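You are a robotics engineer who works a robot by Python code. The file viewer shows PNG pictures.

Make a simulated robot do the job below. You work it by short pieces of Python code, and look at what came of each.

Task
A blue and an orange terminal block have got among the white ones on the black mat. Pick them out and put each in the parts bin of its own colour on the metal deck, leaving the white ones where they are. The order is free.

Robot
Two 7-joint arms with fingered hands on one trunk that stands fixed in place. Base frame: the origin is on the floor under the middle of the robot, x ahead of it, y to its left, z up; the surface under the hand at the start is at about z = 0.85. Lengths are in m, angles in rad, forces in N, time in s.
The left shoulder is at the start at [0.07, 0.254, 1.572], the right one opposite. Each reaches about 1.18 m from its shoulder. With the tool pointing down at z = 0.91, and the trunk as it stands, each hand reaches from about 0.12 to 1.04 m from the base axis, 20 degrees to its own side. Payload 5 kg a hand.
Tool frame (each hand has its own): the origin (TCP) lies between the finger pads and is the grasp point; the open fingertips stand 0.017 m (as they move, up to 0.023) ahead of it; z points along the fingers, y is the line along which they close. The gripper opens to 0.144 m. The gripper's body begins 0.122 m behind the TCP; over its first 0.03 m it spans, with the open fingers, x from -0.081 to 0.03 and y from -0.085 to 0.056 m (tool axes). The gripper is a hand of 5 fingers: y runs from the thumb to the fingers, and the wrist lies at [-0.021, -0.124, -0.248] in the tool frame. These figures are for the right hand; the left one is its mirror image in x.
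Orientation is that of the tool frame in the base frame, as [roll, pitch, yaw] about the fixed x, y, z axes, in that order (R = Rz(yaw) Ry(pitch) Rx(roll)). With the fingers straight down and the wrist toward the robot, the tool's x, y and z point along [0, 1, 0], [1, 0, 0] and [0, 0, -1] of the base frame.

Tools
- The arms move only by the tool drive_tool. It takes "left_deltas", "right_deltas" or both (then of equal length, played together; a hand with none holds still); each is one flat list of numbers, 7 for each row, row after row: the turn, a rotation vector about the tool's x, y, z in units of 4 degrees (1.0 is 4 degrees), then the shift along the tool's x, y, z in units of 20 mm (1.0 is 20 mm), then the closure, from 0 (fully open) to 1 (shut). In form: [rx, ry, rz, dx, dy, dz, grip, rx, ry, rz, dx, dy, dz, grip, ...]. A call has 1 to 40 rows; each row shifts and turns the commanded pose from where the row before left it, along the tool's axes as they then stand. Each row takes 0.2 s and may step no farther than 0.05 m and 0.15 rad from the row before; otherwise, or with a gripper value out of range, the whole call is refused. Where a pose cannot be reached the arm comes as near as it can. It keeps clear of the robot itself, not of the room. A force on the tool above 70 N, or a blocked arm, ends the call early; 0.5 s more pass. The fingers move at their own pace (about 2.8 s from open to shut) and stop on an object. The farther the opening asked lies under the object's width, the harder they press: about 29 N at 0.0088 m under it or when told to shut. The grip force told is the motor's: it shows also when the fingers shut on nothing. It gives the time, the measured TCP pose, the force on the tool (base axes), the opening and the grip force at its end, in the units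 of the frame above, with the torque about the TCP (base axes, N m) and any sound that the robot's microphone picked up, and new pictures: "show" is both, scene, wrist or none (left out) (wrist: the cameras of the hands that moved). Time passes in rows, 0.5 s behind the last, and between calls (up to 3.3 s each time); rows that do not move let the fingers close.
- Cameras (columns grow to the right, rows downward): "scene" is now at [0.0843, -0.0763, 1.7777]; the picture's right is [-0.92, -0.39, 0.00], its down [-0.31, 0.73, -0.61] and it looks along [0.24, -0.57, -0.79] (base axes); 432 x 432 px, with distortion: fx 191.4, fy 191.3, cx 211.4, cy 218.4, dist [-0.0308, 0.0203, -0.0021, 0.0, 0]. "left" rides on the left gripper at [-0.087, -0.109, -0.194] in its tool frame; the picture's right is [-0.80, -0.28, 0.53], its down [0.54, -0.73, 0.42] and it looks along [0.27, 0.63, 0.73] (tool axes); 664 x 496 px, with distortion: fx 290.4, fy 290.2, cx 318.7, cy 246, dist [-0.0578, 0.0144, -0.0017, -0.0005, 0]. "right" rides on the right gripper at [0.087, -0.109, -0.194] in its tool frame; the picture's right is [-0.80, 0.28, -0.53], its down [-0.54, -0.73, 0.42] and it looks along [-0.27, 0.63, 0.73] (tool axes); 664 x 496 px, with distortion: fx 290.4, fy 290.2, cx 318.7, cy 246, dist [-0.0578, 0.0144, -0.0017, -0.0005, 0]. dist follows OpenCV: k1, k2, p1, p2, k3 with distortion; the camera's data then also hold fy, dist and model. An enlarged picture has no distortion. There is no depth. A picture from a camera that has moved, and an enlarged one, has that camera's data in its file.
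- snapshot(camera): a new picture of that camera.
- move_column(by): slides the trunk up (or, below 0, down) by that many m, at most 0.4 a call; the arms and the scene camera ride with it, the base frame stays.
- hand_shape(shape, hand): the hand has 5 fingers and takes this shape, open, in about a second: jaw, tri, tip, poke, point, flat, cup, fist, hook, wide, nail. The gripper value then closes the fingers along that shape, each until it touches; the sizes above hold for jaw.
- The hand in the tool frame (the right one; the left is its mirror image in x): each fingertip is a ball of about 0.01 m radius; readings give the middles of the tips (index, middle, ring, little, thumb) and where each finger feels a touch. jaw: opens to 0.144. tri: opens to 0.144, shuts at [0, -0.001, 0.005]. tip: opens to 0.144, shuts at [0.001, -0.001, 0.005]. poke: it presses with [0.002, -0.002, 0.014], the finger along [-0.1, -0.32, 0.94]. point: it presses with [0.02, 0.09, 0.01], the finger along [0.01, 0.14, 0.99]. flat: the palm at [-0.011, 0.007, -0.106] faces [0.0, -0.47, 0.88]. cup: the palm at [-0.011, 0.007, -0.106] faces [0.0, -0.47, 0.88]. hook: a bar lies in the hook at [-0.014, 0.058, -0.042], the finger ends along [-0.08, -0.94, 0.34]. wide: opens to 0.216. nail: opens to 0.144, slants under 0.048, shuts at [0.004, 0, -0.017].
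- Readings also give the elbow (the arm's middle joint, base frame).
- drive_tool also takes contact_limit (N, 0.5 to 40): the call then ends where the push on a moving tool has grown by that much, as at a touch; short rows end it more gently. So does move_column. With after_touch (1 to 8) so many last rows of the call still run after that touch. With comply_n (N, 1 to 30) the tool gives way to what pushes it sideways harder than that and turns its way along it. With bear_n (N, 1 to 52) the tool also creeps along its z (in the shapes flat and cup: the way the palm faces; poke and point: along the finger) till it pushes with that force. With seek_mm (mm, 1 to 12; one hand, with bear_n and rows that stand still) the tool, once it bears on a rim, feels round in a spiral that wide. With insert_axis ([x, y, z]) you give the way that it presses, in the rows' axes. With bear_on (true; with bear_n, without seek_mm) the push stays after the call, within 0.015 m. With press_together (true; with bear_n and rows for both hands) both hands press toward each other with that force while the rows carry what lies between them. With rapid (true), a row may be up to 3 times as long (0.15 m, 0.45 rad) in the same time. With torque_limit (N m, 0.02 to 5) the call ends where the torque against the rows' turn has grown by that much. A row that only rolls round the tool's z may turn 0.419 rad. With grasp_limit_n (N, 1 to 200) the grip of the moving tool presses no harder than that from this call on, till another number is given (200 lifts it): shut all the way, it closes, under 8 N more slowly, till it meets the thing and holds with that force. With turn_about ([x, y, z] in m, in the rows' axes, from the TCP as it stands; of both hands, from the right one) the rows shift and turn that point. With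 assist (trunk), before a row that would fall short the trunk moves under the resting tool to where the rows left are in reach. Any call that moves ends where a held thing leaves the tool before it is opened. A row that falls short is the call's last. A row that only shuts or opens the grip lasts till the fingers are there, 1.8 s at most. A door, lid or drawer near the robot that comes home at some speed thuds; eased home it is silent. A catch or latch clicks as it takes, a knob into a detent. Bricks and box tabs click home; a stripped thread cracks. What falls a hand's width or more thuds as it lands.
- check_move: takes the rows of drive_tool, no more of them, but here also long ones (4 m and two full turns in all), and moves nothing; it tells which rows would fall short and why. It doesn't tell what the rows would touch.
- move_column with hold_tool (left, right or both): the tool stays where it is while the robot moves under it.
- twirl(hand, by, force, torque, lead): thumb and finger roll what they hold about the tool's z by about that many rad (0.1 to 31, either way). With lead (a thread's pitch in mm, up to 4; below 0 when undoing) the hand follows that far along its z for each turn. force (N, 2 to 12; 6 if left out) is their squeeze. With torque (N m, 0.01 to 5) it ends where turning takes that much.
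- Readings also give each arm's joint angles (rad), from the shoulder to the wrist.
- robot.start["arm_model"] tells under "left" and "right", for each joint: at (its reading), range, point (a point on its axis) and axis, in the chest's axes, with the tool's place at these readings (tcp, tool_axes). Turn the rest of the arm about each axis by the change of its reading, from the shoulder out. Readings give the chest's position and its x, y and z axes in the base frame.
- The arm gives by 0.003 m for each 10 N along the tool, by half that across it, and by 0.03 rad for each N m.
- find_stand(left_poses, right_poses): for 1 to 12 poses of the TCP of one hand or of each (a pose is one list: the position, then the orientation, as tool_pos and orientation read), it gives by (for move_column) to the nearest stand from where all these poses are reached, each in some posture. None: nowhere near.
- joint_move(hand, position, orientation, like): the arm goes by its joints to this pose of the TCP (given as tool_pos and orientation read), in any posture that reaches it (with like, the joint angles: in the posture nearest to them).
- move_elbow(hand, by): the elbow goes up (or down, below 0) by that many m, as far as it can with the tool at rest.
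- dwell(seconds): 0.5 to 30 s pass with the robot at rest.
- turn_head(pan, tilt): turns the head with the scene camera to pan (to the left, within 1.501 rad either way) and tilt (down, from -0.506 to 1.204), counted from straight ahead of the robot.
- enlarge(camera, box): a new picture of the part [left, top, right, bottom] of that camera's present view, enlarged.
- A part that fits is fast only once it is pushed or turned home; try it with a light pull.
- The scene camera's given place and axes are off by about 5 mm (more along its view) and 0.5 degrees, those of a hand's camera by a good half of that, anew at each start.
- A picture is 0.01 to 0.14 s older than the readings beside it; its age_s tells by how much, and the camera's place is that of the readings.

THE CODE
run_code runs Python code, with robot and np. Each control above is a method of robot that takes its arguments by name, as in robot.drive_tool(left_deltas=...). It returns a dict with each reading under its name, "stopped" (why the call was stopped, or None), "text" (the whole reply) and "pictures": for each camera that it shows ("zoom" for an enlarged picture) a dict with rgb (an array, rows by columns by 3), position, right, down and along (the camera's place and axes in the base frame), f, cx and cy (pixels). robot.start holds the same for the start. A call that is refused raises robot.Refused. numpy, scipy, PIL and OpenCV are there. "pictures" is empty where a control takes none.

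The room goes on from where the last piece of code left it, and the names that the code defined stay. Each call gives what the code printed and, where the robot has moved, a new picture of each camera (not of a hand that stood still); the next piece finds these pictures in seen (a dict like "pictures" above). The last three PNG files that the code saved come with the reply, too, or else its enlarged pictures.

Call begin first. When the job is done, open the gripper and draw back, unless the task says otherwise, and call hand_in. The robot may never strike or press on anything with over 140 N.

Request:
begin()

```text
The code runs in /workdir/runs/start0.
time: 0.0
left_tool_pos: [0.51, -0.0093, 1.1823]
left_orientation: [3.142, -0.003, 1.572]
left_wrist_force: [0.1, 0.7, -0.1]
left_wrist_torque: [-0.02, -0.01, 0.02]
left_grip_width: 0.1437
left_gripper_force: 0.1
left_shape: jaw
left_fingertips: [[-0.009, 0.0803, 0.0046], [0.0159, 0.082, 0.0058], [0.0394, 0.0835, -0.0002], [0.0607, 0.08, -0.0256], [0.0, -0.083, 0.0024]]
left_joint angles: [0.084, -0.117, -0.625, 2.342, -0.426, -1.892, 0.363]
left_elbow: [0.1386, 0.1792, 1.1134]
right_tool_pos: [0.4582, -0.4844, 1.0954]
right_orientation: [-3.141, -0.001, 1.572]
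right_wrist_force: [-0.2, 0.1, -0.5]
right_wrist_torque: [0.03, 0.0, 0.05]
right_grip_width: 0.1437
right_gripper_force: 0.0
right_shape: jaw
right_fingertips: [[0.0088, 0.081, 0.0058], [-0.0162, 0.0821, 0.0064], [-0.039, 0.0827, 0.0001], [-0.0605, 0.0802, -0.026], [0.0001, -0.0823, 0.0031]]
right_joint angles: [-0.777, 1.014, 0.41, 2.323, 0.668, -0.962, 0.546]
right_elbow: [-0.0729, -0.6582, 1.386]
trunk travel left (down, up): [-0.669, 0.271]
chest position: [0.0031, -0.0047, 1.5716]
chest axes: [[1.0, 0.0, -0.0024], [0.0, 1.0, 0.0027], [0.0024, -0.0027, 1.0]]
head pan, tilt: [-1.173, 0.908]
at 0 s; pictures: scene, right, left
```

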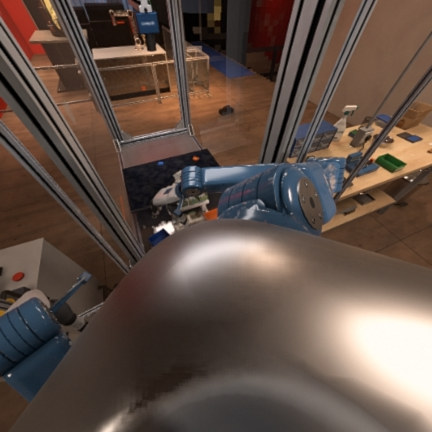

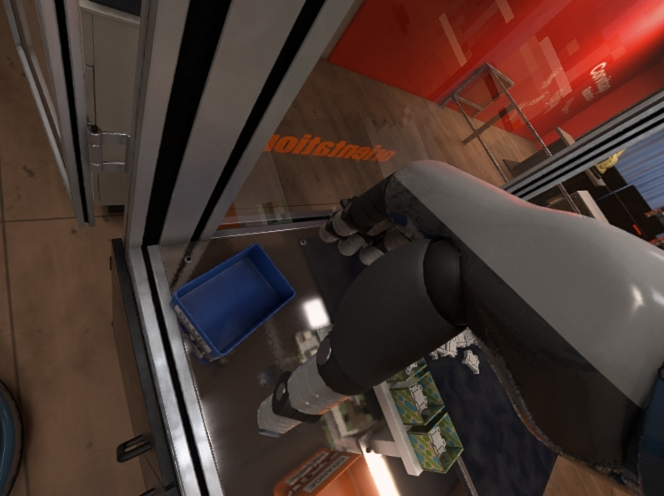

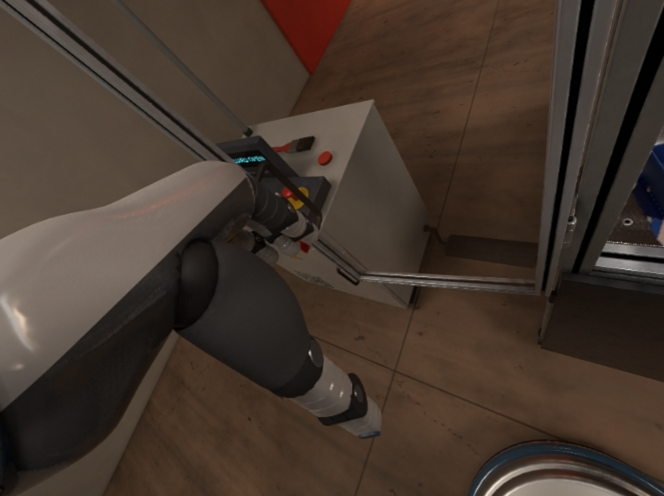

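```python
import numpy as np, cv2, json
from PIL import Image
print(robot.start.keys())
for k,v in robot.start['pictures'].items():
    print(k,{a:b for a,b in v.items() if a!='rgb'})
print(robot.start['arm_model'])
r=robot.enlarge(camera='scene',box=[110,130,250,270])
print(r['text'])
print({a:b for a,b in r['pictures']['zoom'].items() if a!='rgb'}, r['pictures']['zoom']['rgb'].shape)
```

```text
dict_keys(['stopped', 'text', 'time', 'left_tool_pos', 'left_orientation', 'left_wrist_force', 'left_wrist_torque', 'left_grip_width', 'left_gripper_force', 'left_shape', 'left_fingertips', 'left_joint angles', 'left_elbow', 'right_tool_pos', 'right_orientation', 'right_wrist_force', 'right_wrist_torque', 'right_grip_width', 'right_gripper_force', 'right_shape', 'right_fingertips', 'right_joint angles', 'right_elbow', 'trunk travel left (down, up)', 'chest position', 'chest axes', 'head pan, tilt', 'pictures', 'arm_model'])
scene {'position': array([ 0.0843, -0.0763,  1.7777]), 'right': array([-0.922 , -0.3872,  0.0012]), 'down': array([-0.3067,  0.7285, -0.6126]), 'along': array([ 0.2363, -0.5652, -0.7904]), 'f': 191.4, 'cx': 211.4, 'cy': 218.4, 'fy': 191.3, 'dist': array([-0.0308,  0.0203, -0.0021,  0.    ,  0.    ]), 'model': 'radial', 'age_s': 0.083}
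right {'position': array([ 0.3479, -0.3969,  1.2901]), 'right': array([ 0.2843, -0.7968,  0.5332]), 'down': array([-0.7267, -0.5419, -0.4223]), 'along': array([ 0.6254, -0.2675, -0.733 ]), 'f': 290.4, 'cx': 318.7, 'cy': 246.0, 'fy': 290.2, 'dist': array([-0.0578,  0.0144, -0.0017, -0.0005,  0.    ]), 'model': 'radial', 'age_s': 0.101}
left {'position': array([ 0.4009, -0.0973,  1.3757]), 'right': array([-0.2859, -0.796 , -0.5335]), 'down': array([-0.7264,  0.5431, -0.4212]), 'along': array([ 0.625 ,  0.2671, -0.7334]), 'f': 290.4, 'cx': 318.7, 'cy': 246.0, 'fy': 290.2, 'dist': array([-0.0578,  0.0144, -0.0017, -0.0005,  0.    ]), 'model': 'radial', 'age_s': 0.086}
{'left': {'at': [0.08325, -0.11729, -0.62518, 2.34206, -0.42534, -1.89246, 0.36268], 'range': [[-1.15192, 2.96706], [-0.40143, 2.56563], [-2.56563, 2.56563], [0.03491, 2.51327], [-2.86234, 2.86234], [-2.00713, 2.00713], [-3.00197, 3.00197]], 'point': [[0.0662, 0.1759, 0.0001], [0.0662, 0.258, -0.0001], [0.0781, 0.2412, -0.139], [0.1341, 0.1816, -0.4581], [0.2272, 0.1183, -0.3706], [0.3788, 0.0204, -0.1387], [0.412, 0.0202, -0.1826]], 'axis': [[0.0, -1.0, 0.0027], [0.9963, 0.0002, 0.0855], [-0.0849, 0.1196, 0.9892], [-0.5913, -0.8051, 0.0466], [-0.5159, 0.3332, -0.7892], [-0.2829, -0.9358, -0.2102], [-0.6041, 0.0036, 0.7969]], 'slides': [False, False, False, False, False, False, False], 'tcp': [0.5038, -0.002, -0.3865], 'tool_axes': [[0.0001, 1.0, -0.0045], [1.0, -0.0001, 0.0028], [0.0028, -0.0045, -1.0]]}, 'right': {'at': [-0.77737, 1.01316, 0.4105, 2.32268, 0.66794, -0.96098, 0.54559], 'range': [[-1.15192, 2.96706], [-0.40143, 2.56563], [-2.56563, 2.56563], [0.03491, 2.51327], [-2.86234, 2.86234], [-2.00713, 2.00713], [-3.00197, 3.00197]], 'point': [[0.0662, -0.1674, 0.001], [0.0662, -0.2495, 0.0013], [0.0142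, -0.3687, -0.0515], [-0.0757, -0.6545, -0.1886], [0.0612, -0.6227, -0.2127], [0.3269, -0.4978, -0.2229], [0.3602, -0.498, -0.2667]], 'axis': [[0.0, -1.0, 0.0027], [-0.7145, 0.0019, 0.6996], [-0.3702, -0.8495, -0.3758], [0.2592, -0.4829, 0.8364], [0.9044, 0.4252, -0.0348], [0.4133, -0.8533, 0.3178], [0.6044, -0.0039, -0.7966]], 'slides': [False, False, False, False, False, False, False], 'tcp': [0.452, -0.4777, -0.4708], 'tool_axes': [[0.0, 1.0, -0.0049], [1.0, 0.0, 0.0033], [0.0033, -0.0049, -1.0]]}}
3.06 times; it has an f, cx and cy of its own
{'position': array([ 0.0843, -0.0763,  1.7777]), 'right': array([-0.922 , -0.3872,  0.0012]), 'down': array([-0.3067,  0.7285, -0.6126]), 'along': array([ 0.2363, -0.5652, -0.7904]), 'f': 585.4, 'cx': 313.3, 'cy': 272.0, 'age_s': 0.083} (432, 432, 3)
at 0 s; pictures: 002_zoom.png
```

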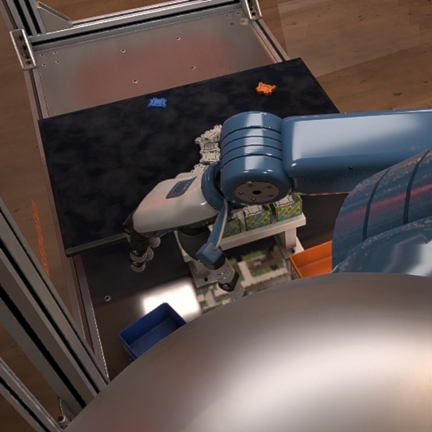

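```python
def save(p,name,scale=1):
    im=Image.fromarray(p['rgb'])
    if scale!=1: im=im.resize((int(im.width*scale),int(im.height*scale)),Image.LANCZOS)
    im.save(name)
def cam(p): return {a:b for a,b in p.items() if a!='rgb'}
z1=robot.enlarge(camera='scene',box=[140,135,220,215])['pictures']['zoom']; save(z1,'a.png',2)
z2=robot.enlarge(camera='right',box=[130,190,530,490])['pictures']['zoom']; save(z2,'b.png',1.5)
save(robot.start['pictures']['scene'],'c.png',2.2)
print(cam(z1),cam(z2))
```

```text
{'position': array([ 0.0843, -0.0763,  1.7777]), 'right': array([-0.922 , -0.3872,  0.0012]), 'down': array([-0.3067,  0.7285, -0.6126]), 'along': array([ 0.2363, -0.5652, -0.7904]), 'f': 1027.7, 'cx': 385.7, 'cy': 449.9, 'age_s': 0.083} {'position': array([ 0.3479, -0.3969,  1.2901]), 'right': array([ 0.2843, -0.7968,  0.5332]), 'down': array([-0.7267, -0.5419, -0.4223]), 'along': array([ 0.6254, -0.2675, -0.733 ]), 'f': 455.8, 'cx': 312.1, 'cy': 90.3, 'age_s': 0.101}
at 0 s; pictures: a.png, b.png, c.png
```

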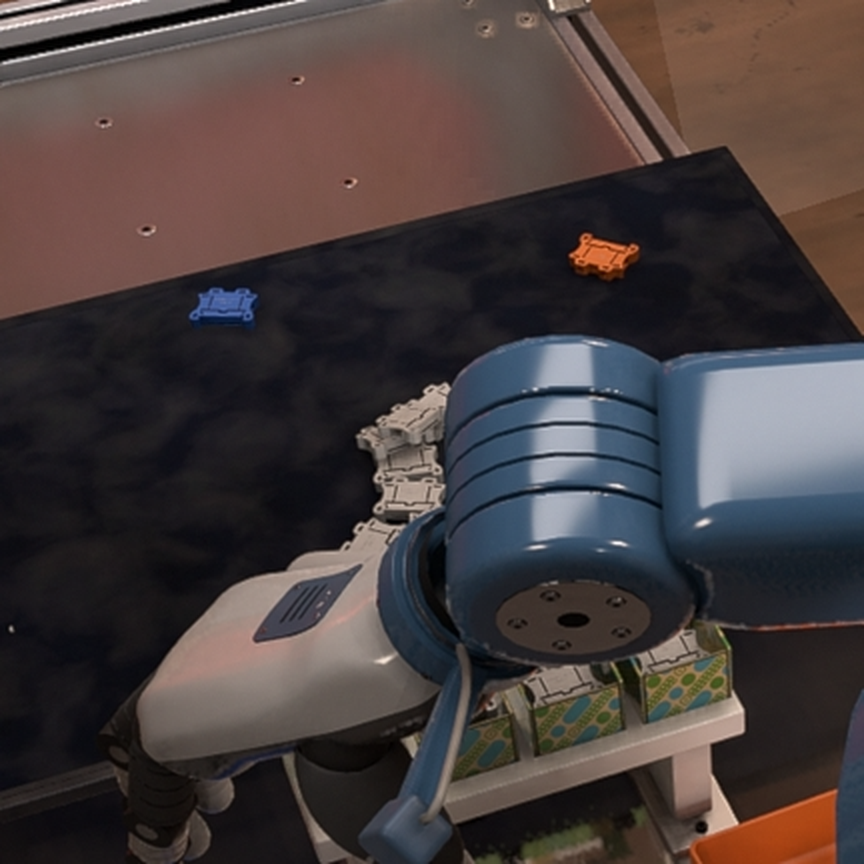

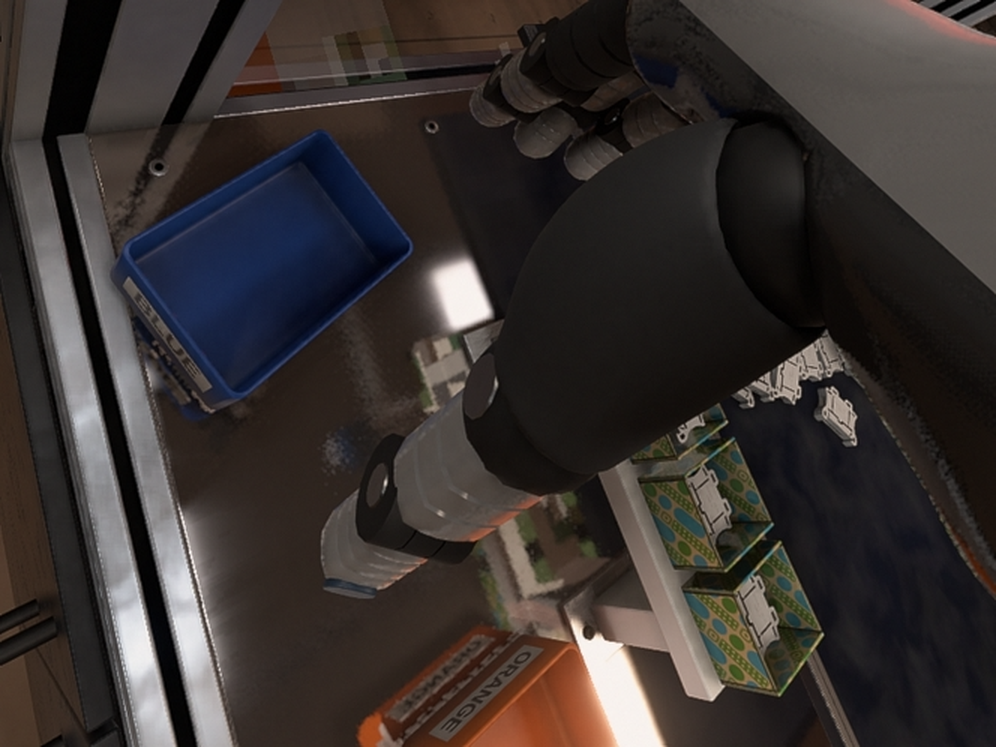

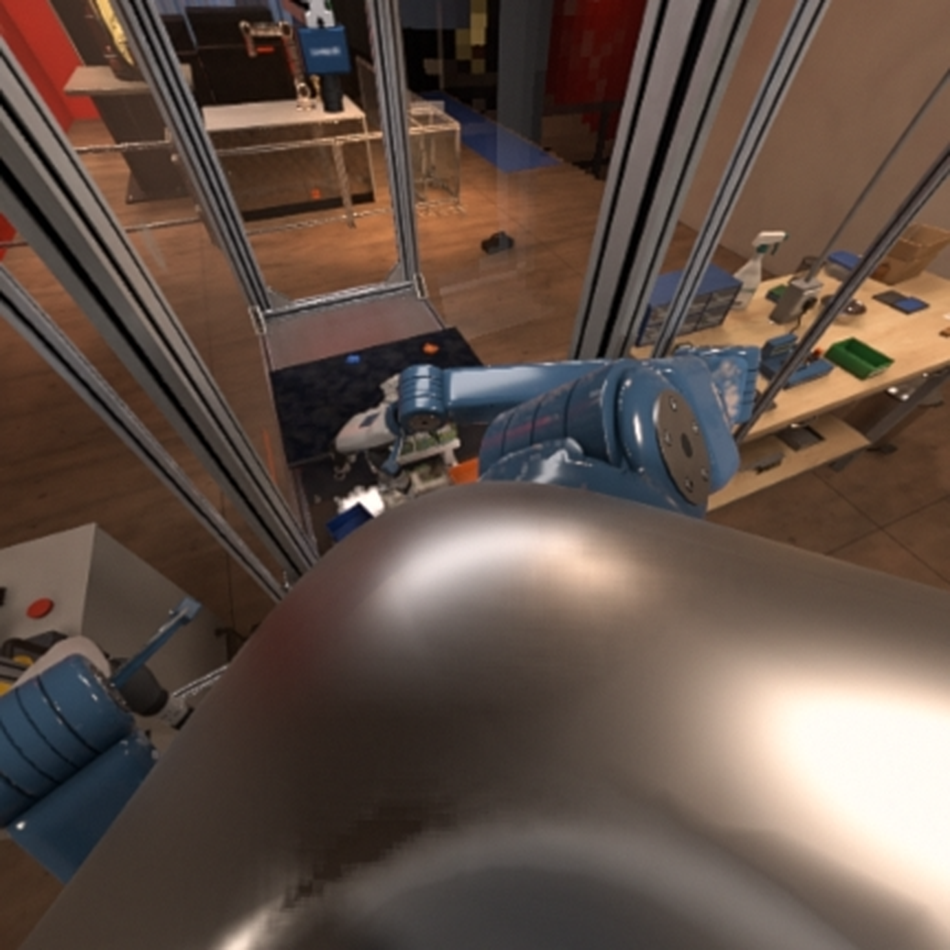

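```python
from scipy.spatial.transform import Rotation as Rot
def ray(p,u,v):
    f=p['f']; fy=p.get('fy',f)
    if 'dist' in p and p['dist'] is not None:
        K=np.array([[f,0,p['cx']],[0,fy,p['cy']],[0,0,1.]])
        x,y=cv2.undistortPointsIter(np.array([[[u,v]]],float),K,np.array(p['dist'],float),None,None,(3,100,1e-9))[0,0]
    else:
        x=(u-p['cx'])/f; y=(v-p['cy'])/fy
    d=np.array(p['along'])+x*np.array(p['right'])+y*np.array(p['down'])
    return np.array(p['position']),d/np.linalg.norm(d)
def onz(p,u,v,z):
    o,d=ray(p,u,v); return o+d*(z-o[2])/d[2]
def proj(p,X):
    X=np.atleast_2d(X)-np.array(p['position'])
    c=np.stack([X@p['right'],X@p['down'],X@p['along']],1)
    f=p['f']; fy=p.get('fy',f)
    K=np.array([[f,0,p['cx']],[0,fy,p['cy']],[0,0,1.]])
    d=np.array(p['dist'],float) if 'dist' in p else np.zeros(5)
    return cv2.projectPoints(c,np.zeros(3),np.zeros(3),K,d)[0][:,0]
def tri(*obs):
    A=np.zeros((3,3));b=np.zeros(3);rs=[]
    for p,u,v in obs:
        o,d=ray(p,u,v);M=np.eye(3)-np.outer(d,d);A+=M;b+=M@o;rs.append((o,M))
    X=np.linalg.solve(A,b)
    return X,[float(np.linalg.norm(M@(X-o))) for o,M in rs]
np.set_printoptions(precision=4,suppress=True)
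S0=robot.start['pictures']['scene'];R0=robot.start['pictures']['right'];L0=robot.start['pictures']['left']
print('blue',onz(z1,112,153,.86),'orange',onz(z1,302,128,.86))
print('mat corner',onz(z1,363,74,.85))
for n,(u,v) in dict(farL=(262,315),farR=(416,285),matFL=(272,372),matFR=(455,328),matNL=(289,462),postL=(312,560),postR=(610,355),binB=(350,520),binO=(462,470)).items():
    print(n,onz(S0,u/2.2,v/2.2,.85))
for n,(u,v) in dict(b1=(318,130),b2=(412,247),b3=(230,400),b4=(115,265),o1=(575,645),o2=(360,725),matc=(430,115),deckc=(90,135),deck2=(232,745),white=(835,415)).items():
    print(n,onz(z2,u/1.5,v/1.5,.85),onz(z2,u/1.5,v/1.5,.91))
```

```text
blue [ 0.9373 -1.0819  0.86  ] orange [ 0.7089 -1.2442  0.86  ]
mat corner [ 0.6885 -1.4246  0.85  ]
farL [ 1.4457 -1.2004  0.85  ]
farR [ 0.9789 -1.6544  0.85  ]
matFL [ 1.1711 -0.9198  0.85  ]
matFR [ 0.6879 -1.4156  0.85  ]
matNL [ 0.8578 -0.6037  0.85  ]
postL [ 0.6107 -0.3677  0.85  ]
postR [ 0.0985 -1.478   0.85  ]
binB [ 0.5873 -0.5031  0.85  ]
binO [ 0.3843 -0.771   0.85  ]
b1 [ 0.6435 -0.4427  0.85  ] [ 0.6032 -0.4365  0.91  ]
b2 [ 0.5995 -0.5481  0.85  ] [ 0.5652 -0.5275  0.91  ]
b3 [ 0.4476 -0.4781  0.85  ] [ 0.434 -0.467  0.91 ]
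b4 [ 0.4857 -0.3802  0.85  ] [ 0.4669 -0.3824  0.91  ]
o1 [ 0.4064 -0.7601  0.85  ] [ 0.3984 -0.7106  0.91  ]
o2 [ 0.3307 -0.6237  0.85  ] [ 0.333  -0.5927  0.91  ]
matc [ 0.7183 -0.5182  0.85  ] [ 0.6678 -0.5017  0.91  ]
deckc [ 0.5486 -0.3226  0.85  ] [ 0.5212 -0.3327  0.91  ]
deck2 [ 0.3068 -0.5586  0.85  ] [ 0.3124 -0.5366  0.91  ]
white [ 0.6894 -1.048   0.85  ] [ 0.6429 -0.9592  0.91  ]
at 0 s; pictures: none, as the robot has not moved
```

```python
H={}
for n,(pan,tilt) in dict(a=(-0.8,0.0),b=(-0.8,0.6),c=(0.0,0.7)).items():
    r=robot.turn_head(pan=pan,tilt=tilt); H[n]=r['pictures']['scene']; save(H[n],f'{n}.png',2.2); print(cam(H[n]))
```

```text
{'position': array([ 0.1197, -0.0721,  1.8613]), 'right': array([-0.7162, -0.6979, -0.0002]), 'down': array([-0.0023,  0.0026, -1.    ]), 'along': array([ 0.6979, -0.7162, -0.0035]), 'f': 191.4, 'cx': 211.4, 'cy': 218.4, 'fy': 191.3, 'dist': array([-0.0308,  0.0203, -0.0021,  0.    ,  0.    ]), 'model': 'radial', 'age_s': 0.094}
{'position': array([ 0.1181, -0.0704,  1.8038]), 'right': array([-0.7162, -0.6979, -0.0002]), 'down': array([-0.397 ,  0.4076, -0.8223]), 'along': array([ 0.574 , -0.5889, -0.569 ]), 'f': 191.4, 'cx': 211.4, 'cy': 218.4, 'fy': 191.3, 'dist': array([-0.0308,  0.0203, -0.0021,  0.    ,  0.    ]), 'model': 'radial', 'age_s': 0.095}
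{'position': array([ 0.1419, -0.0051,  1.7953]), 'right': array([-0.0026, -1.    , -0.0027]), 'down': array([-0.6462,  0.0038, -0.7632]), 'along': array([ 0.7632, -0.0002, -0.6462]), 'f': 191.4, 'cx': 211.4, 'cy': 218.4, 'fy': 191.3, 'dist': array([-0.0308,  0.0203, -0.0021,  0.    ,  0.    ]), 'model': 'radial', 'age_s': 0.093}
at 5 s; pictures: scene, a.png, b.png, c.png
```

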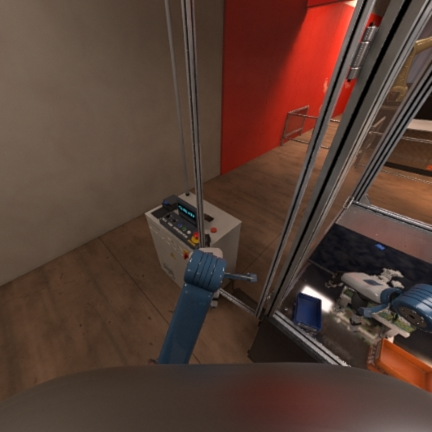

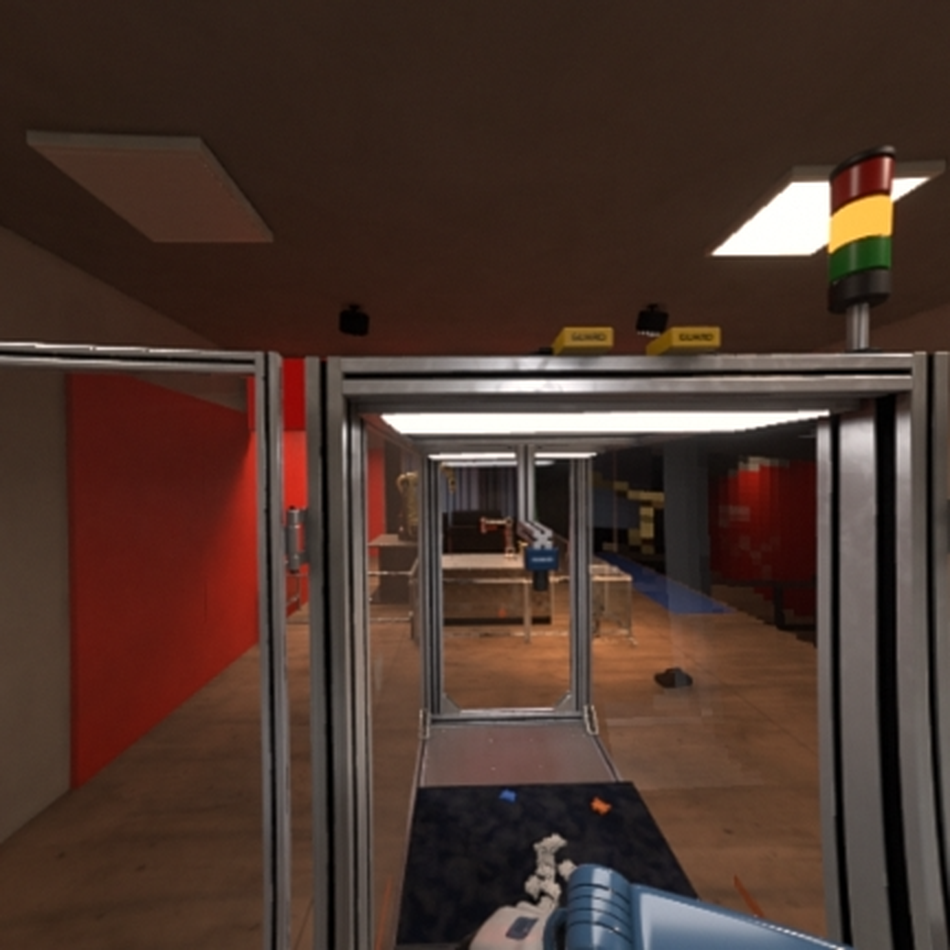

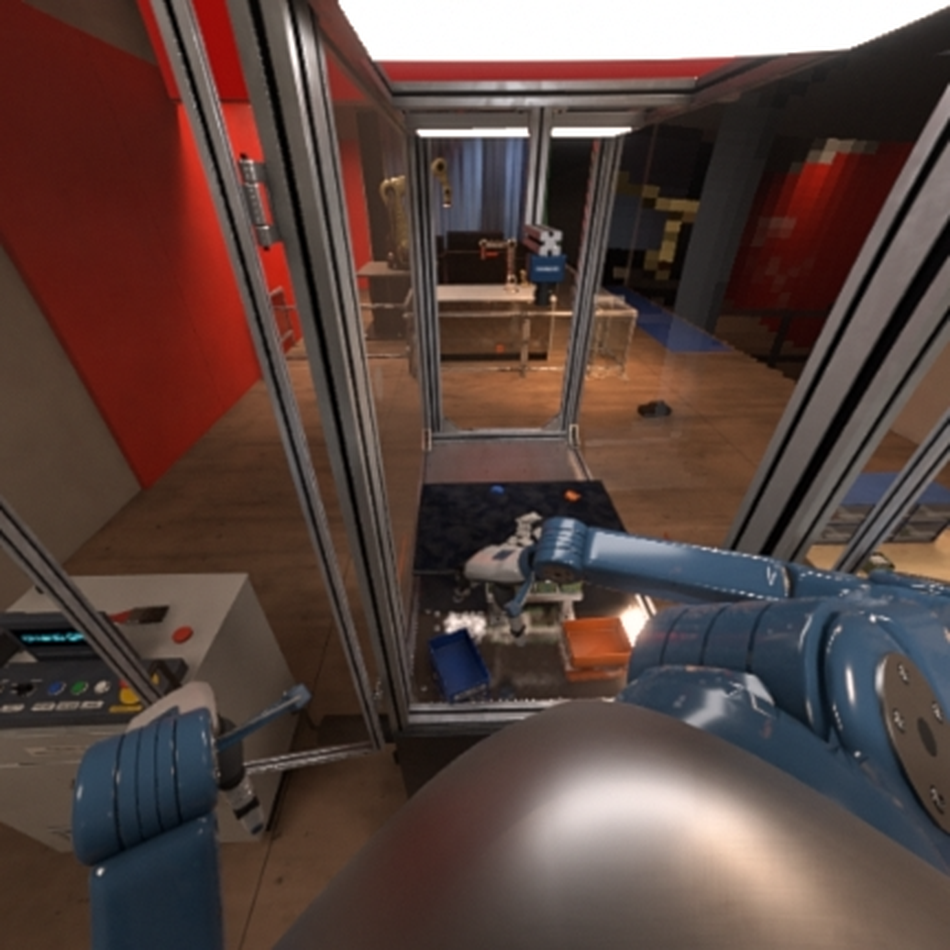

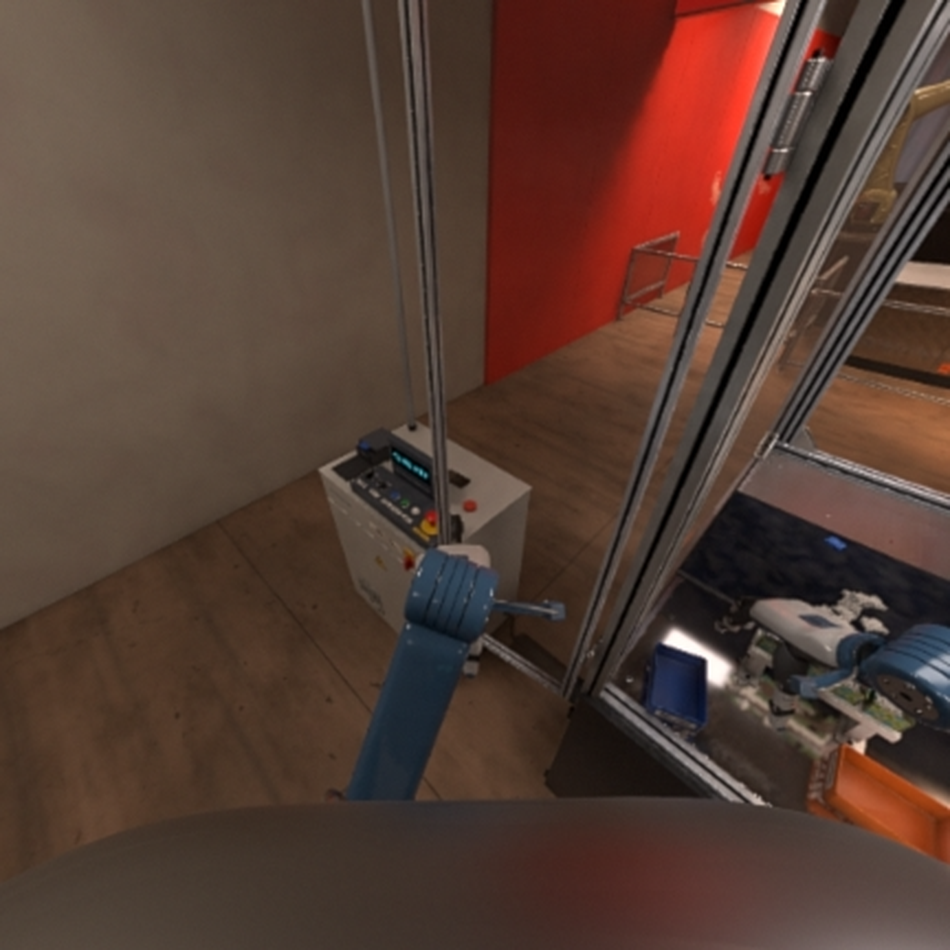

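```python
def zoom_at(camera,p,X,half):
    u,v=proj(p,X)[0]
    return robot.enlarge(camera=camera,box=[int(u-half),int(v-half),int(u+half),int(v+half)])['pictures']['zoom']
def blob(p,col):
    im=p['rgb'].astype(int);R,G,B=im[...,0],im[...,1],im[...,2]
    m=((B>R+35)&(B>G+25)&(B>70)) if col=='b' else ((R>G+45)&(R>B+75))
    n,lab,st,ce=cv2.connectedComponentsWithStats(m.astype(np.uint8))
    return [(ce[i].round(1).tolist(),st[i].tolist()) for i in range(1,n) if st[i,4]>60]
Z={}
Xg=np.array([0.82,-1.16,.86])
for n,(pan,tilt) in dict(a=(-0.1,0.3),b=(-0.8,-0.2),c=(-1.45,0.6),d=(-0.9,1.15)).items():
    r=robot.turn_head(pan=pan,tilt=tilt); p=r['pictures']['scene']
    try:
        Z[n]=zoom_at('scene',p,Xg,36); print(n,Z[n]['position'],blob(Z[n],'b'),blob(Z[n],'o'))
    except Exception as e: print(n,e)
Image.fromarray(np.hstack([z['rgb'] for z in Z.values()])).save('a.png')
r=robot.turn_head(pan=-0.85,tilt=0.7)
print(blob(z1,'b'),blob(z1,'o'))
```

```text
a 445 is not a number from 0 to 432
b 480 is not a number from 0 to 432
c [ 0.0652 -0.0959  1.804 ] [([106.8, 251.1], [85, 240, 42, 24, 595]), ([376.6, 284.4], [354, 245, 78, 96, 1146]), ([324.7, 271.7], [314, 260, 24, 25, 398]), ([267.0, 282.5], [252, 264, 40, 36, 563]), ([327.5, 297.6], [319, 293, 19, 11, 126]), ([269.6, 309.2], [256, 300, 27, 19, 218]), ([330.1, 315.5], [321, 310, 22, 11, 158]), ([272.5, 327.4], [265, 320, 14, 16, 72]), ([332.5, 357.9], [324, 347, 23, 23, 203]), ([277.9, 362.9], [272, 357, 11, 13, 76])] [([12.5, 2.2], [0, 0, 32, 7, 151]), ([328.1, 186.5], [310, 177, 38, 20, 499])]
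d [ 0.0921 -0.0529  1.761 ] [([98.0, 212.7], [76, 201, 42, 26, 651]), ([285.4, 259.2], [265, 246, 59, 33, 791]), ([341.1, 272.3], [329, 258, 30, 34, 604]), ([387.0, 299.7], [362, 276, 70, 75, 1295]), ([279.0, 291.3], [266, 285, 31, 16, 239]), ([334.2, 303.3], [323, 296, 23, 19, 240]), ([272.2, 311.8], [267, 306, 11, 13, 85]), ([328.1, 322.1], [320, 315, 18, 14, 115]), ([325.6, 340.4], [318, 334, 18, 14, 85]), ([368.1, 357.6], [364, 350, 10, 16, 67]), ([321.5, 369.1], [311, 358, 24, 26, 243])] [([330.3, 221.0], [311, 205, 43, 33, 708])]
[([112.2, 151.9], [95, 144, 34, 17, 426]), ([258.8, 182.1], [245, 169, 41, 28, 395]), ([306.2, 182.4], [297, 172, 22, 23, 303]), ([364.0, 192.7], [334, 173, 98, 65, 843]), ([258.1, 206.5], [247, 201, 21, 13, 138]), ([307.0, 206.1], [298, 202, 19, 10, 117]), ([306.4, 220.9], [301, 216, 14, 11, 70]), ([306.1, 255.2], [299, 249, 17, 17, 133])] [([300.9, 127.1], [285, 117, 34, 21, 421]), ([387.8, 417.9], [345, 395, 73, 37, 1784])]
at 11 s; pictures: scene, a.png
```

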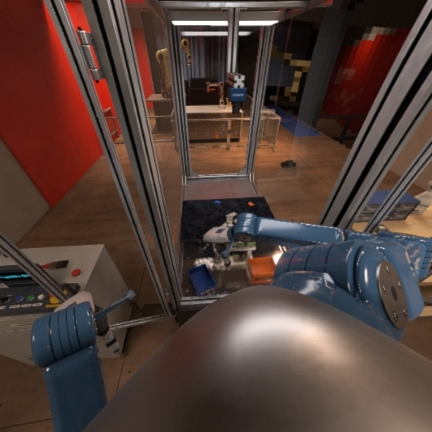

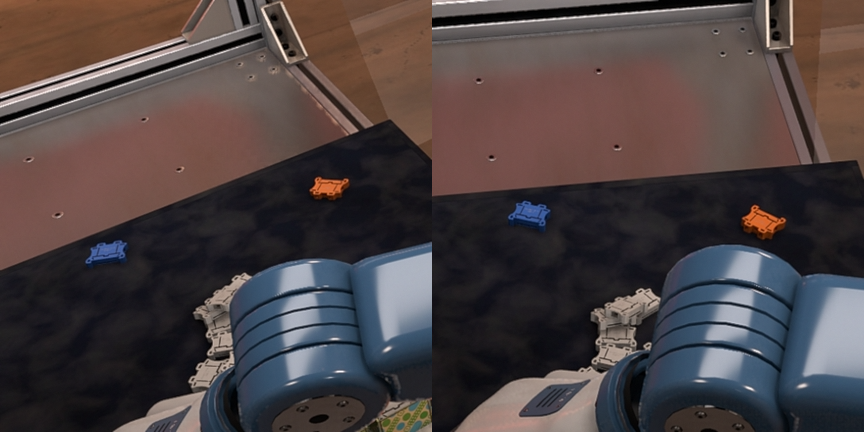

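```python
from scipy.optimize import least_squares
AM=robot.start['arm_model']['right']
U=np.array([1,-1,0])/2**.5; W=np.array([1,1,0])/2**.5; Zv=np.array([0,0,1.])
def uwz(X): X=np.asarray(X); return np.stack([X@U,X@W,X[...,2]],-1)
def xyz(u,w,z): return u*U+w*W+z*Zv
def fk(q,st):
    cp=np.array(st['chest position']);CA=np.array(st['chest axes']).T
    Rm=np.eye(3);t=np.zeros(3);pts=[]
    for i in range(7):
        p=np.array(AM['point'][i]);a=np.array(AM['axis'][i]);a=a/np.linalg.norm(a)
        pts.append(cp+CA@(Rm@p+t))
        Ri=Rot.from_rotvec(a*(q[i]-AM['at'][i])).as_matrix()
        t=Rm@(p-Ri@p)+t;Rm=Rm@Ri
    tcp=cp+CA@(Rm@np.array(AM['tcp'])+t);T=CA@Rm@np.array(AM['tool_axes']).T
    return tcp,T,np.array(pts)
ST=robot.dwell(seconds=0.5)
tcp,T,pts=fk(ST['right_joint angles'],ST)
print(tcp,ST['right_tool_pos']);print(T);print(uwz(pts));print(np.linalg.norm(np.diff(pts,axis=0),axis=1))
print(np.linalg.norm(pts[3]-pts[1]),np.linalg.norm(pts[5]-pts[3]))
print(T.T@(pts[5]-tcp),T.T@(pts[6]-tcp))
print(tri((z1,112.2,151.9),(Z['c'],106.8,251.1),(Z['d'],98,212.7),(H['a'],508/2.2,796/2.2),(H['c'],836/2.2,543/2.2)))
print(tri((z1,300.9,127.1),(Z['c'],328.1,186.5),(Z['d'],330.3,221),(H['a'],601/2.2,805/2.2)))
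p=robot.snapshot(camera='scene')['pictures']['scene']
zz=robot.enlarge(camera='scene',box=[170,190,300,320])['pictures']['zoom'];save(zz,'a.png',2.2)
zr=robot.enlarge(camera='right',box=[340,290,560,496])['pictures']['zoom'];save(zr,'b.png',1.5)
```

```text
[ 0.4536 -0.4817  1.0978] [0.4581, -0.4843, 1.0953]
[[ 0.0005  1.     -0.0017]
 [ 1.     -0.0006 -0.002 ]
 [-0.002  -0.0017 -1.    ]]
[[ 0.1707 -0.0728  1.572 ]
 [ 0.2288 -0.1309  1.5721]
 [ 0.2762 -0.2519  1.5191]
 [ 0.4145 -0.5175  1.3816]
 [ 0.4888 -0.3983  1.3571]
 [ 0.5885 -0.1221  1.3463]
 [ 0.6119 -0.0988  1.3023]]
[0.0821 0.1404 0.3295 0.1426 0.2938 0.055 ]
0.4692799388775847 0.4333802671305724
[-0.0213 -0.1243 -0.2482] [-0.0213 -0.0911 -0.2043]
(array([ 0.9536, -1.1063,  0.8441]), [0.0033896245041762077, 0.007843812194377462, 0.006877262003000869, 0.012617137798512968, 0.009448079967500357])
(array([ 0.7153, -1.2625,  0.8506]), [0.0048580114650330734, 0.0059180213899994475, 0.00876837671580933, 0.014997650446579344])
at 12 s; pictures: scene, a.png, b.png
```

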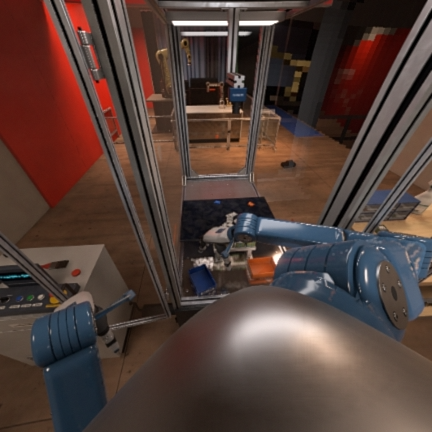

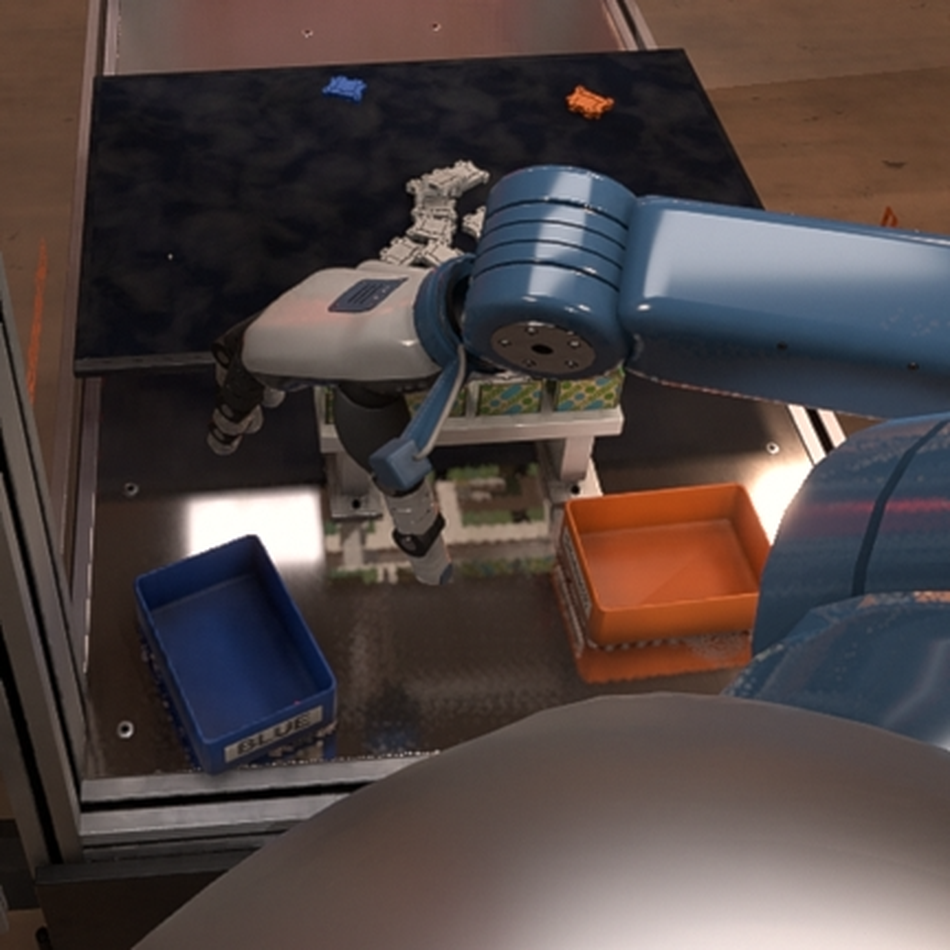

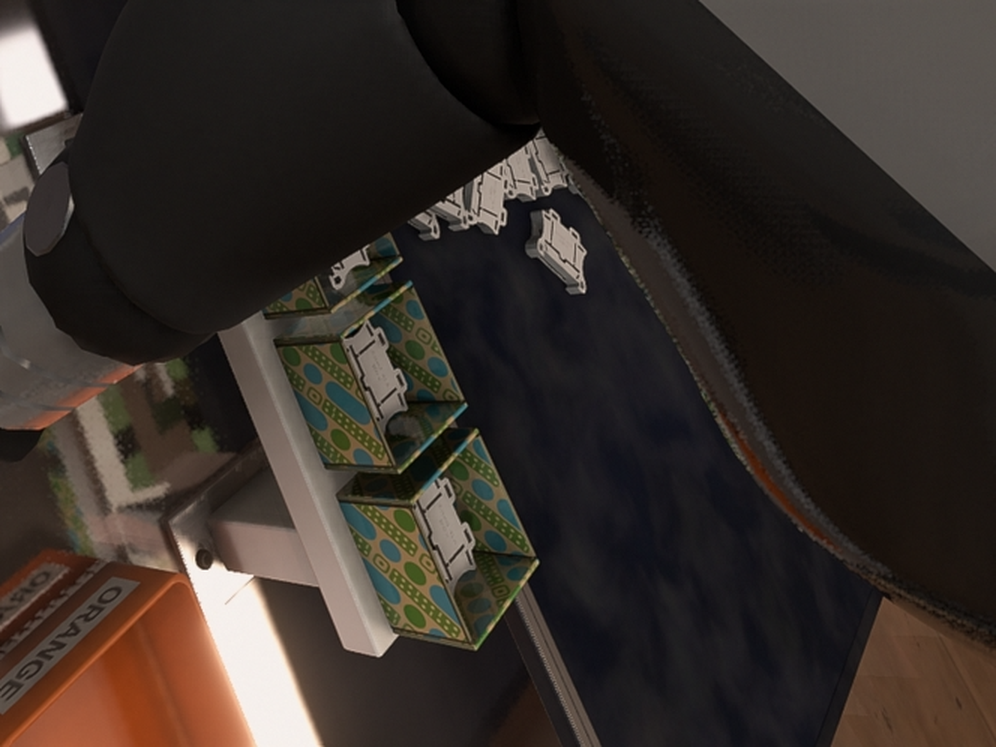

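```python
def T2(n,a,pa,sa,b,pb,sb):
    X,e=tri((a,pa[0]/sa,pa[1]/sa),(b,pb[0]/sb,pb[1]/sb));print(n,X,uwz(X),np.round(e,4));return X
T2('footscrew',zz,(577,491),2.2,zr,(204,559),1.5)
T2('orange FL',zz,(567,500),2.2,zr,(180,572),1.5)
BB=[T2('blue FR',zz,(252,537),2.2,z2,(412,247),1.5),
T2('blue FL',zz,(135,580),2.2,z2,(318,130),1.5),
T2('blue NL',zz,(208,745),2.2,z2,(125,250),1.5),
T2('blue NR',zz,(333,685),2.2,z2,(232,395),1.5)]
T2('screw',zz,(126,729),2.2,z2,(157,167),1.5)
T2('screw2',zz,(131,488),2.2,z2,(431,127),1.5)
T2('rack',zz,(622,418),2.2,zr,(393,632),1.5)
T2('box',zz,(622,378),2.2,zr,(473,650),1.5)
T2('white',zz,(484,222),2.2,zr,(558,248),1.5)
for z in (.85,.9,.95,1.0):
    print(z,[uwz(onz(zz,u/2.2,v/2.2,z)).round(3) for u,v in [(75,360),(96,76),(685,49),(345,88),(590,101)]])
    print('   right edge from wrist',[uwz(onz(zr,u/1.5,v/1.5,z)).round(3) for u,v in [(880,600),(835,740),(525,590),(598,740)]])
```

```text
footscrew [ 0.4168 -0.7657  0.8609] [ 0.8362 -0.2467  0.8609] [0.0043 0.0043]
orange FL [ 0.4016 -0.7148  0.9098] [ 0.7894 -0.2215  0.9098] [0.0055 0.0055]
blue FR [ 0.5595 -0.5237  0.9227] [0.766  0.0253 0.9227] [0.0014 0.0014]
blue FL [ 0.5936 -0.4354  0.9289] [0.7276 0.1118 0.9289] [0.0027 0.0027]
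blue NL [ 0.4709 -0.3828  0.9215] [0.6037 0.0623 0.9215] [0.0011 0.0011]
blue NR [ 0.4278 -0.4608  0.9442] [ 0.6284 -0.0233  0.9442] [0.0008 0.0008]
screw [ 0.5386 -0.368   0.88  ] [0.6411 0.1206 0.88  ] [0.0001 0.0001]
screw2 [ 0.6959 -0.5201  0.8682] [0.8598 0.1243 0.8682] [0.0027 0.0027]
rack [ 0.4083 -0.8034  0.9335] [ 0.8568 -0.2794  0.9335] [0.0001 0.0001]
box [ 0.409  -0.7931  0.9838] [ 0.85   -0.2716  0.9838] [0.0039 0.0039]
white [ 0.6327 -0.9309  0.931 ] [ 1.1057 -0.2109  0.931 ] [0.0035 0.0035]
0.85 [array([1.03 , 0.183, 0.85 ]), array([1.491, 0.186, 0.85 ]), array([ 1.502, -0.528,  0.85 ]), array([ 1.448, -0.107,  0.85 ]), array([ 1.403, -0.388,  0.85 ])]
   right edge from wrist [array([ 1.413, -0.591,  0.85 ]), array([ 1.266, -0.594,  0.85 ]), array([ 1.043, -0.377,  0.85 ]), array([ 1.047, -0.457,  0.85 ])]
0.9 [array([0.983, 0.175, 0.9  ]), array([1.419, 0.177, 0.9  ]), array([ 1.429, -0.498,  0.9  ]), array([ 1.378, -0.1  ,  0.9  ]), array([ 1.336, -0.366,  0.9  ])]
   right edge from wrist [array([ 1.312, -0.528,  0.9  ]), array([ 1.182, -0.531,  0.9  ]), array([ 0.984, -0.338,  0.9  ]), array([ 0.988, -0.409,  0.9  ])]
0.95 [array([0.935, 0.167, 0.95 ]), array([1.347, 0.169, 0.95 ]), array([ 1.357, -0.469,  0.95 ]), array([ 1.308, -0.093,  0.95 ]), array([ 1.269, -0.344,  0.95 ])]
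   right edge from wrist [array([ 1.212, -0.465,  0.95 ]), array([ 1.098, -0.467,  0.95 ]), array([ 0.925, -0.3  ,  0.95 ]), array([ 0.929, -0.361,  0.95 ])]
1.0 [array([0.887, 0.158, 1.   ]), array([1.275, 0.161, 1.   ]), array([ 1.284, -0.439,  1.   ]), array([ 1.238, -0.085,  1.   ]), array([ 1.201, -0.322,  1.   ])]
   right edge from wrist [array([ 1.111, -0.402,  1.   ]), array([ 1.014, -0.404,  1.   ]), array([ 0.867, -0.261,  1.   ]), array([ 0.87 , -0.313,  1.   ])]
at 12 s; pictures: none, as the robot has not moved
```

```python
r=robot.turn_head(pan=-1.5,tilt=0.0);H['d']=r['pictures']['scene'];save(H['d'],'a.png',2.2)
r=robot.turn_head(pan=-1.5,tilt=0.9);H['e']=r['pictures']['scene'];save(H['e'],'b.png',2.2)
r=robot.turn_head(pan=0.0,tilt=0.0);H['f']=r['pictures']['scene'];save(H['f'],'c.png',2.2)
r=robot.turn_head(pan=-0.85,tilt=0.6)
for z in (.8,.85,.9): print(z,uwz(onz(L0,540,287,z)),uwz(onz(L0,362,278,z)),uwz(onz(H['c'],565/2.2,690/2.2,z)),uwz(onz(H['c'],487/2.2,640/2.2,z)))
```

```text
0.8 [0.5442 0.2189 0.8   ] [0.4914 0.5509 0.8   ] [0.5648 0.2328 0.8   ] [0.5301 0.4461 0.8   ]
0.85 [0.5275 0.2185 0.85  ] [0.4793 0.5217 0.85  ] [0.5417 0.226  0.85  ] [0.5086 0.4286 0.85  ]
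0.9 [0.5108 0.2182 0.9   ] [0.4672 0.4925 0.9   ] [0.5185 0.2192 0.9   ] [0.4872 0.411  0.9   ]
at 19 s; pictures: scene, a.png, b.png, c.png
```

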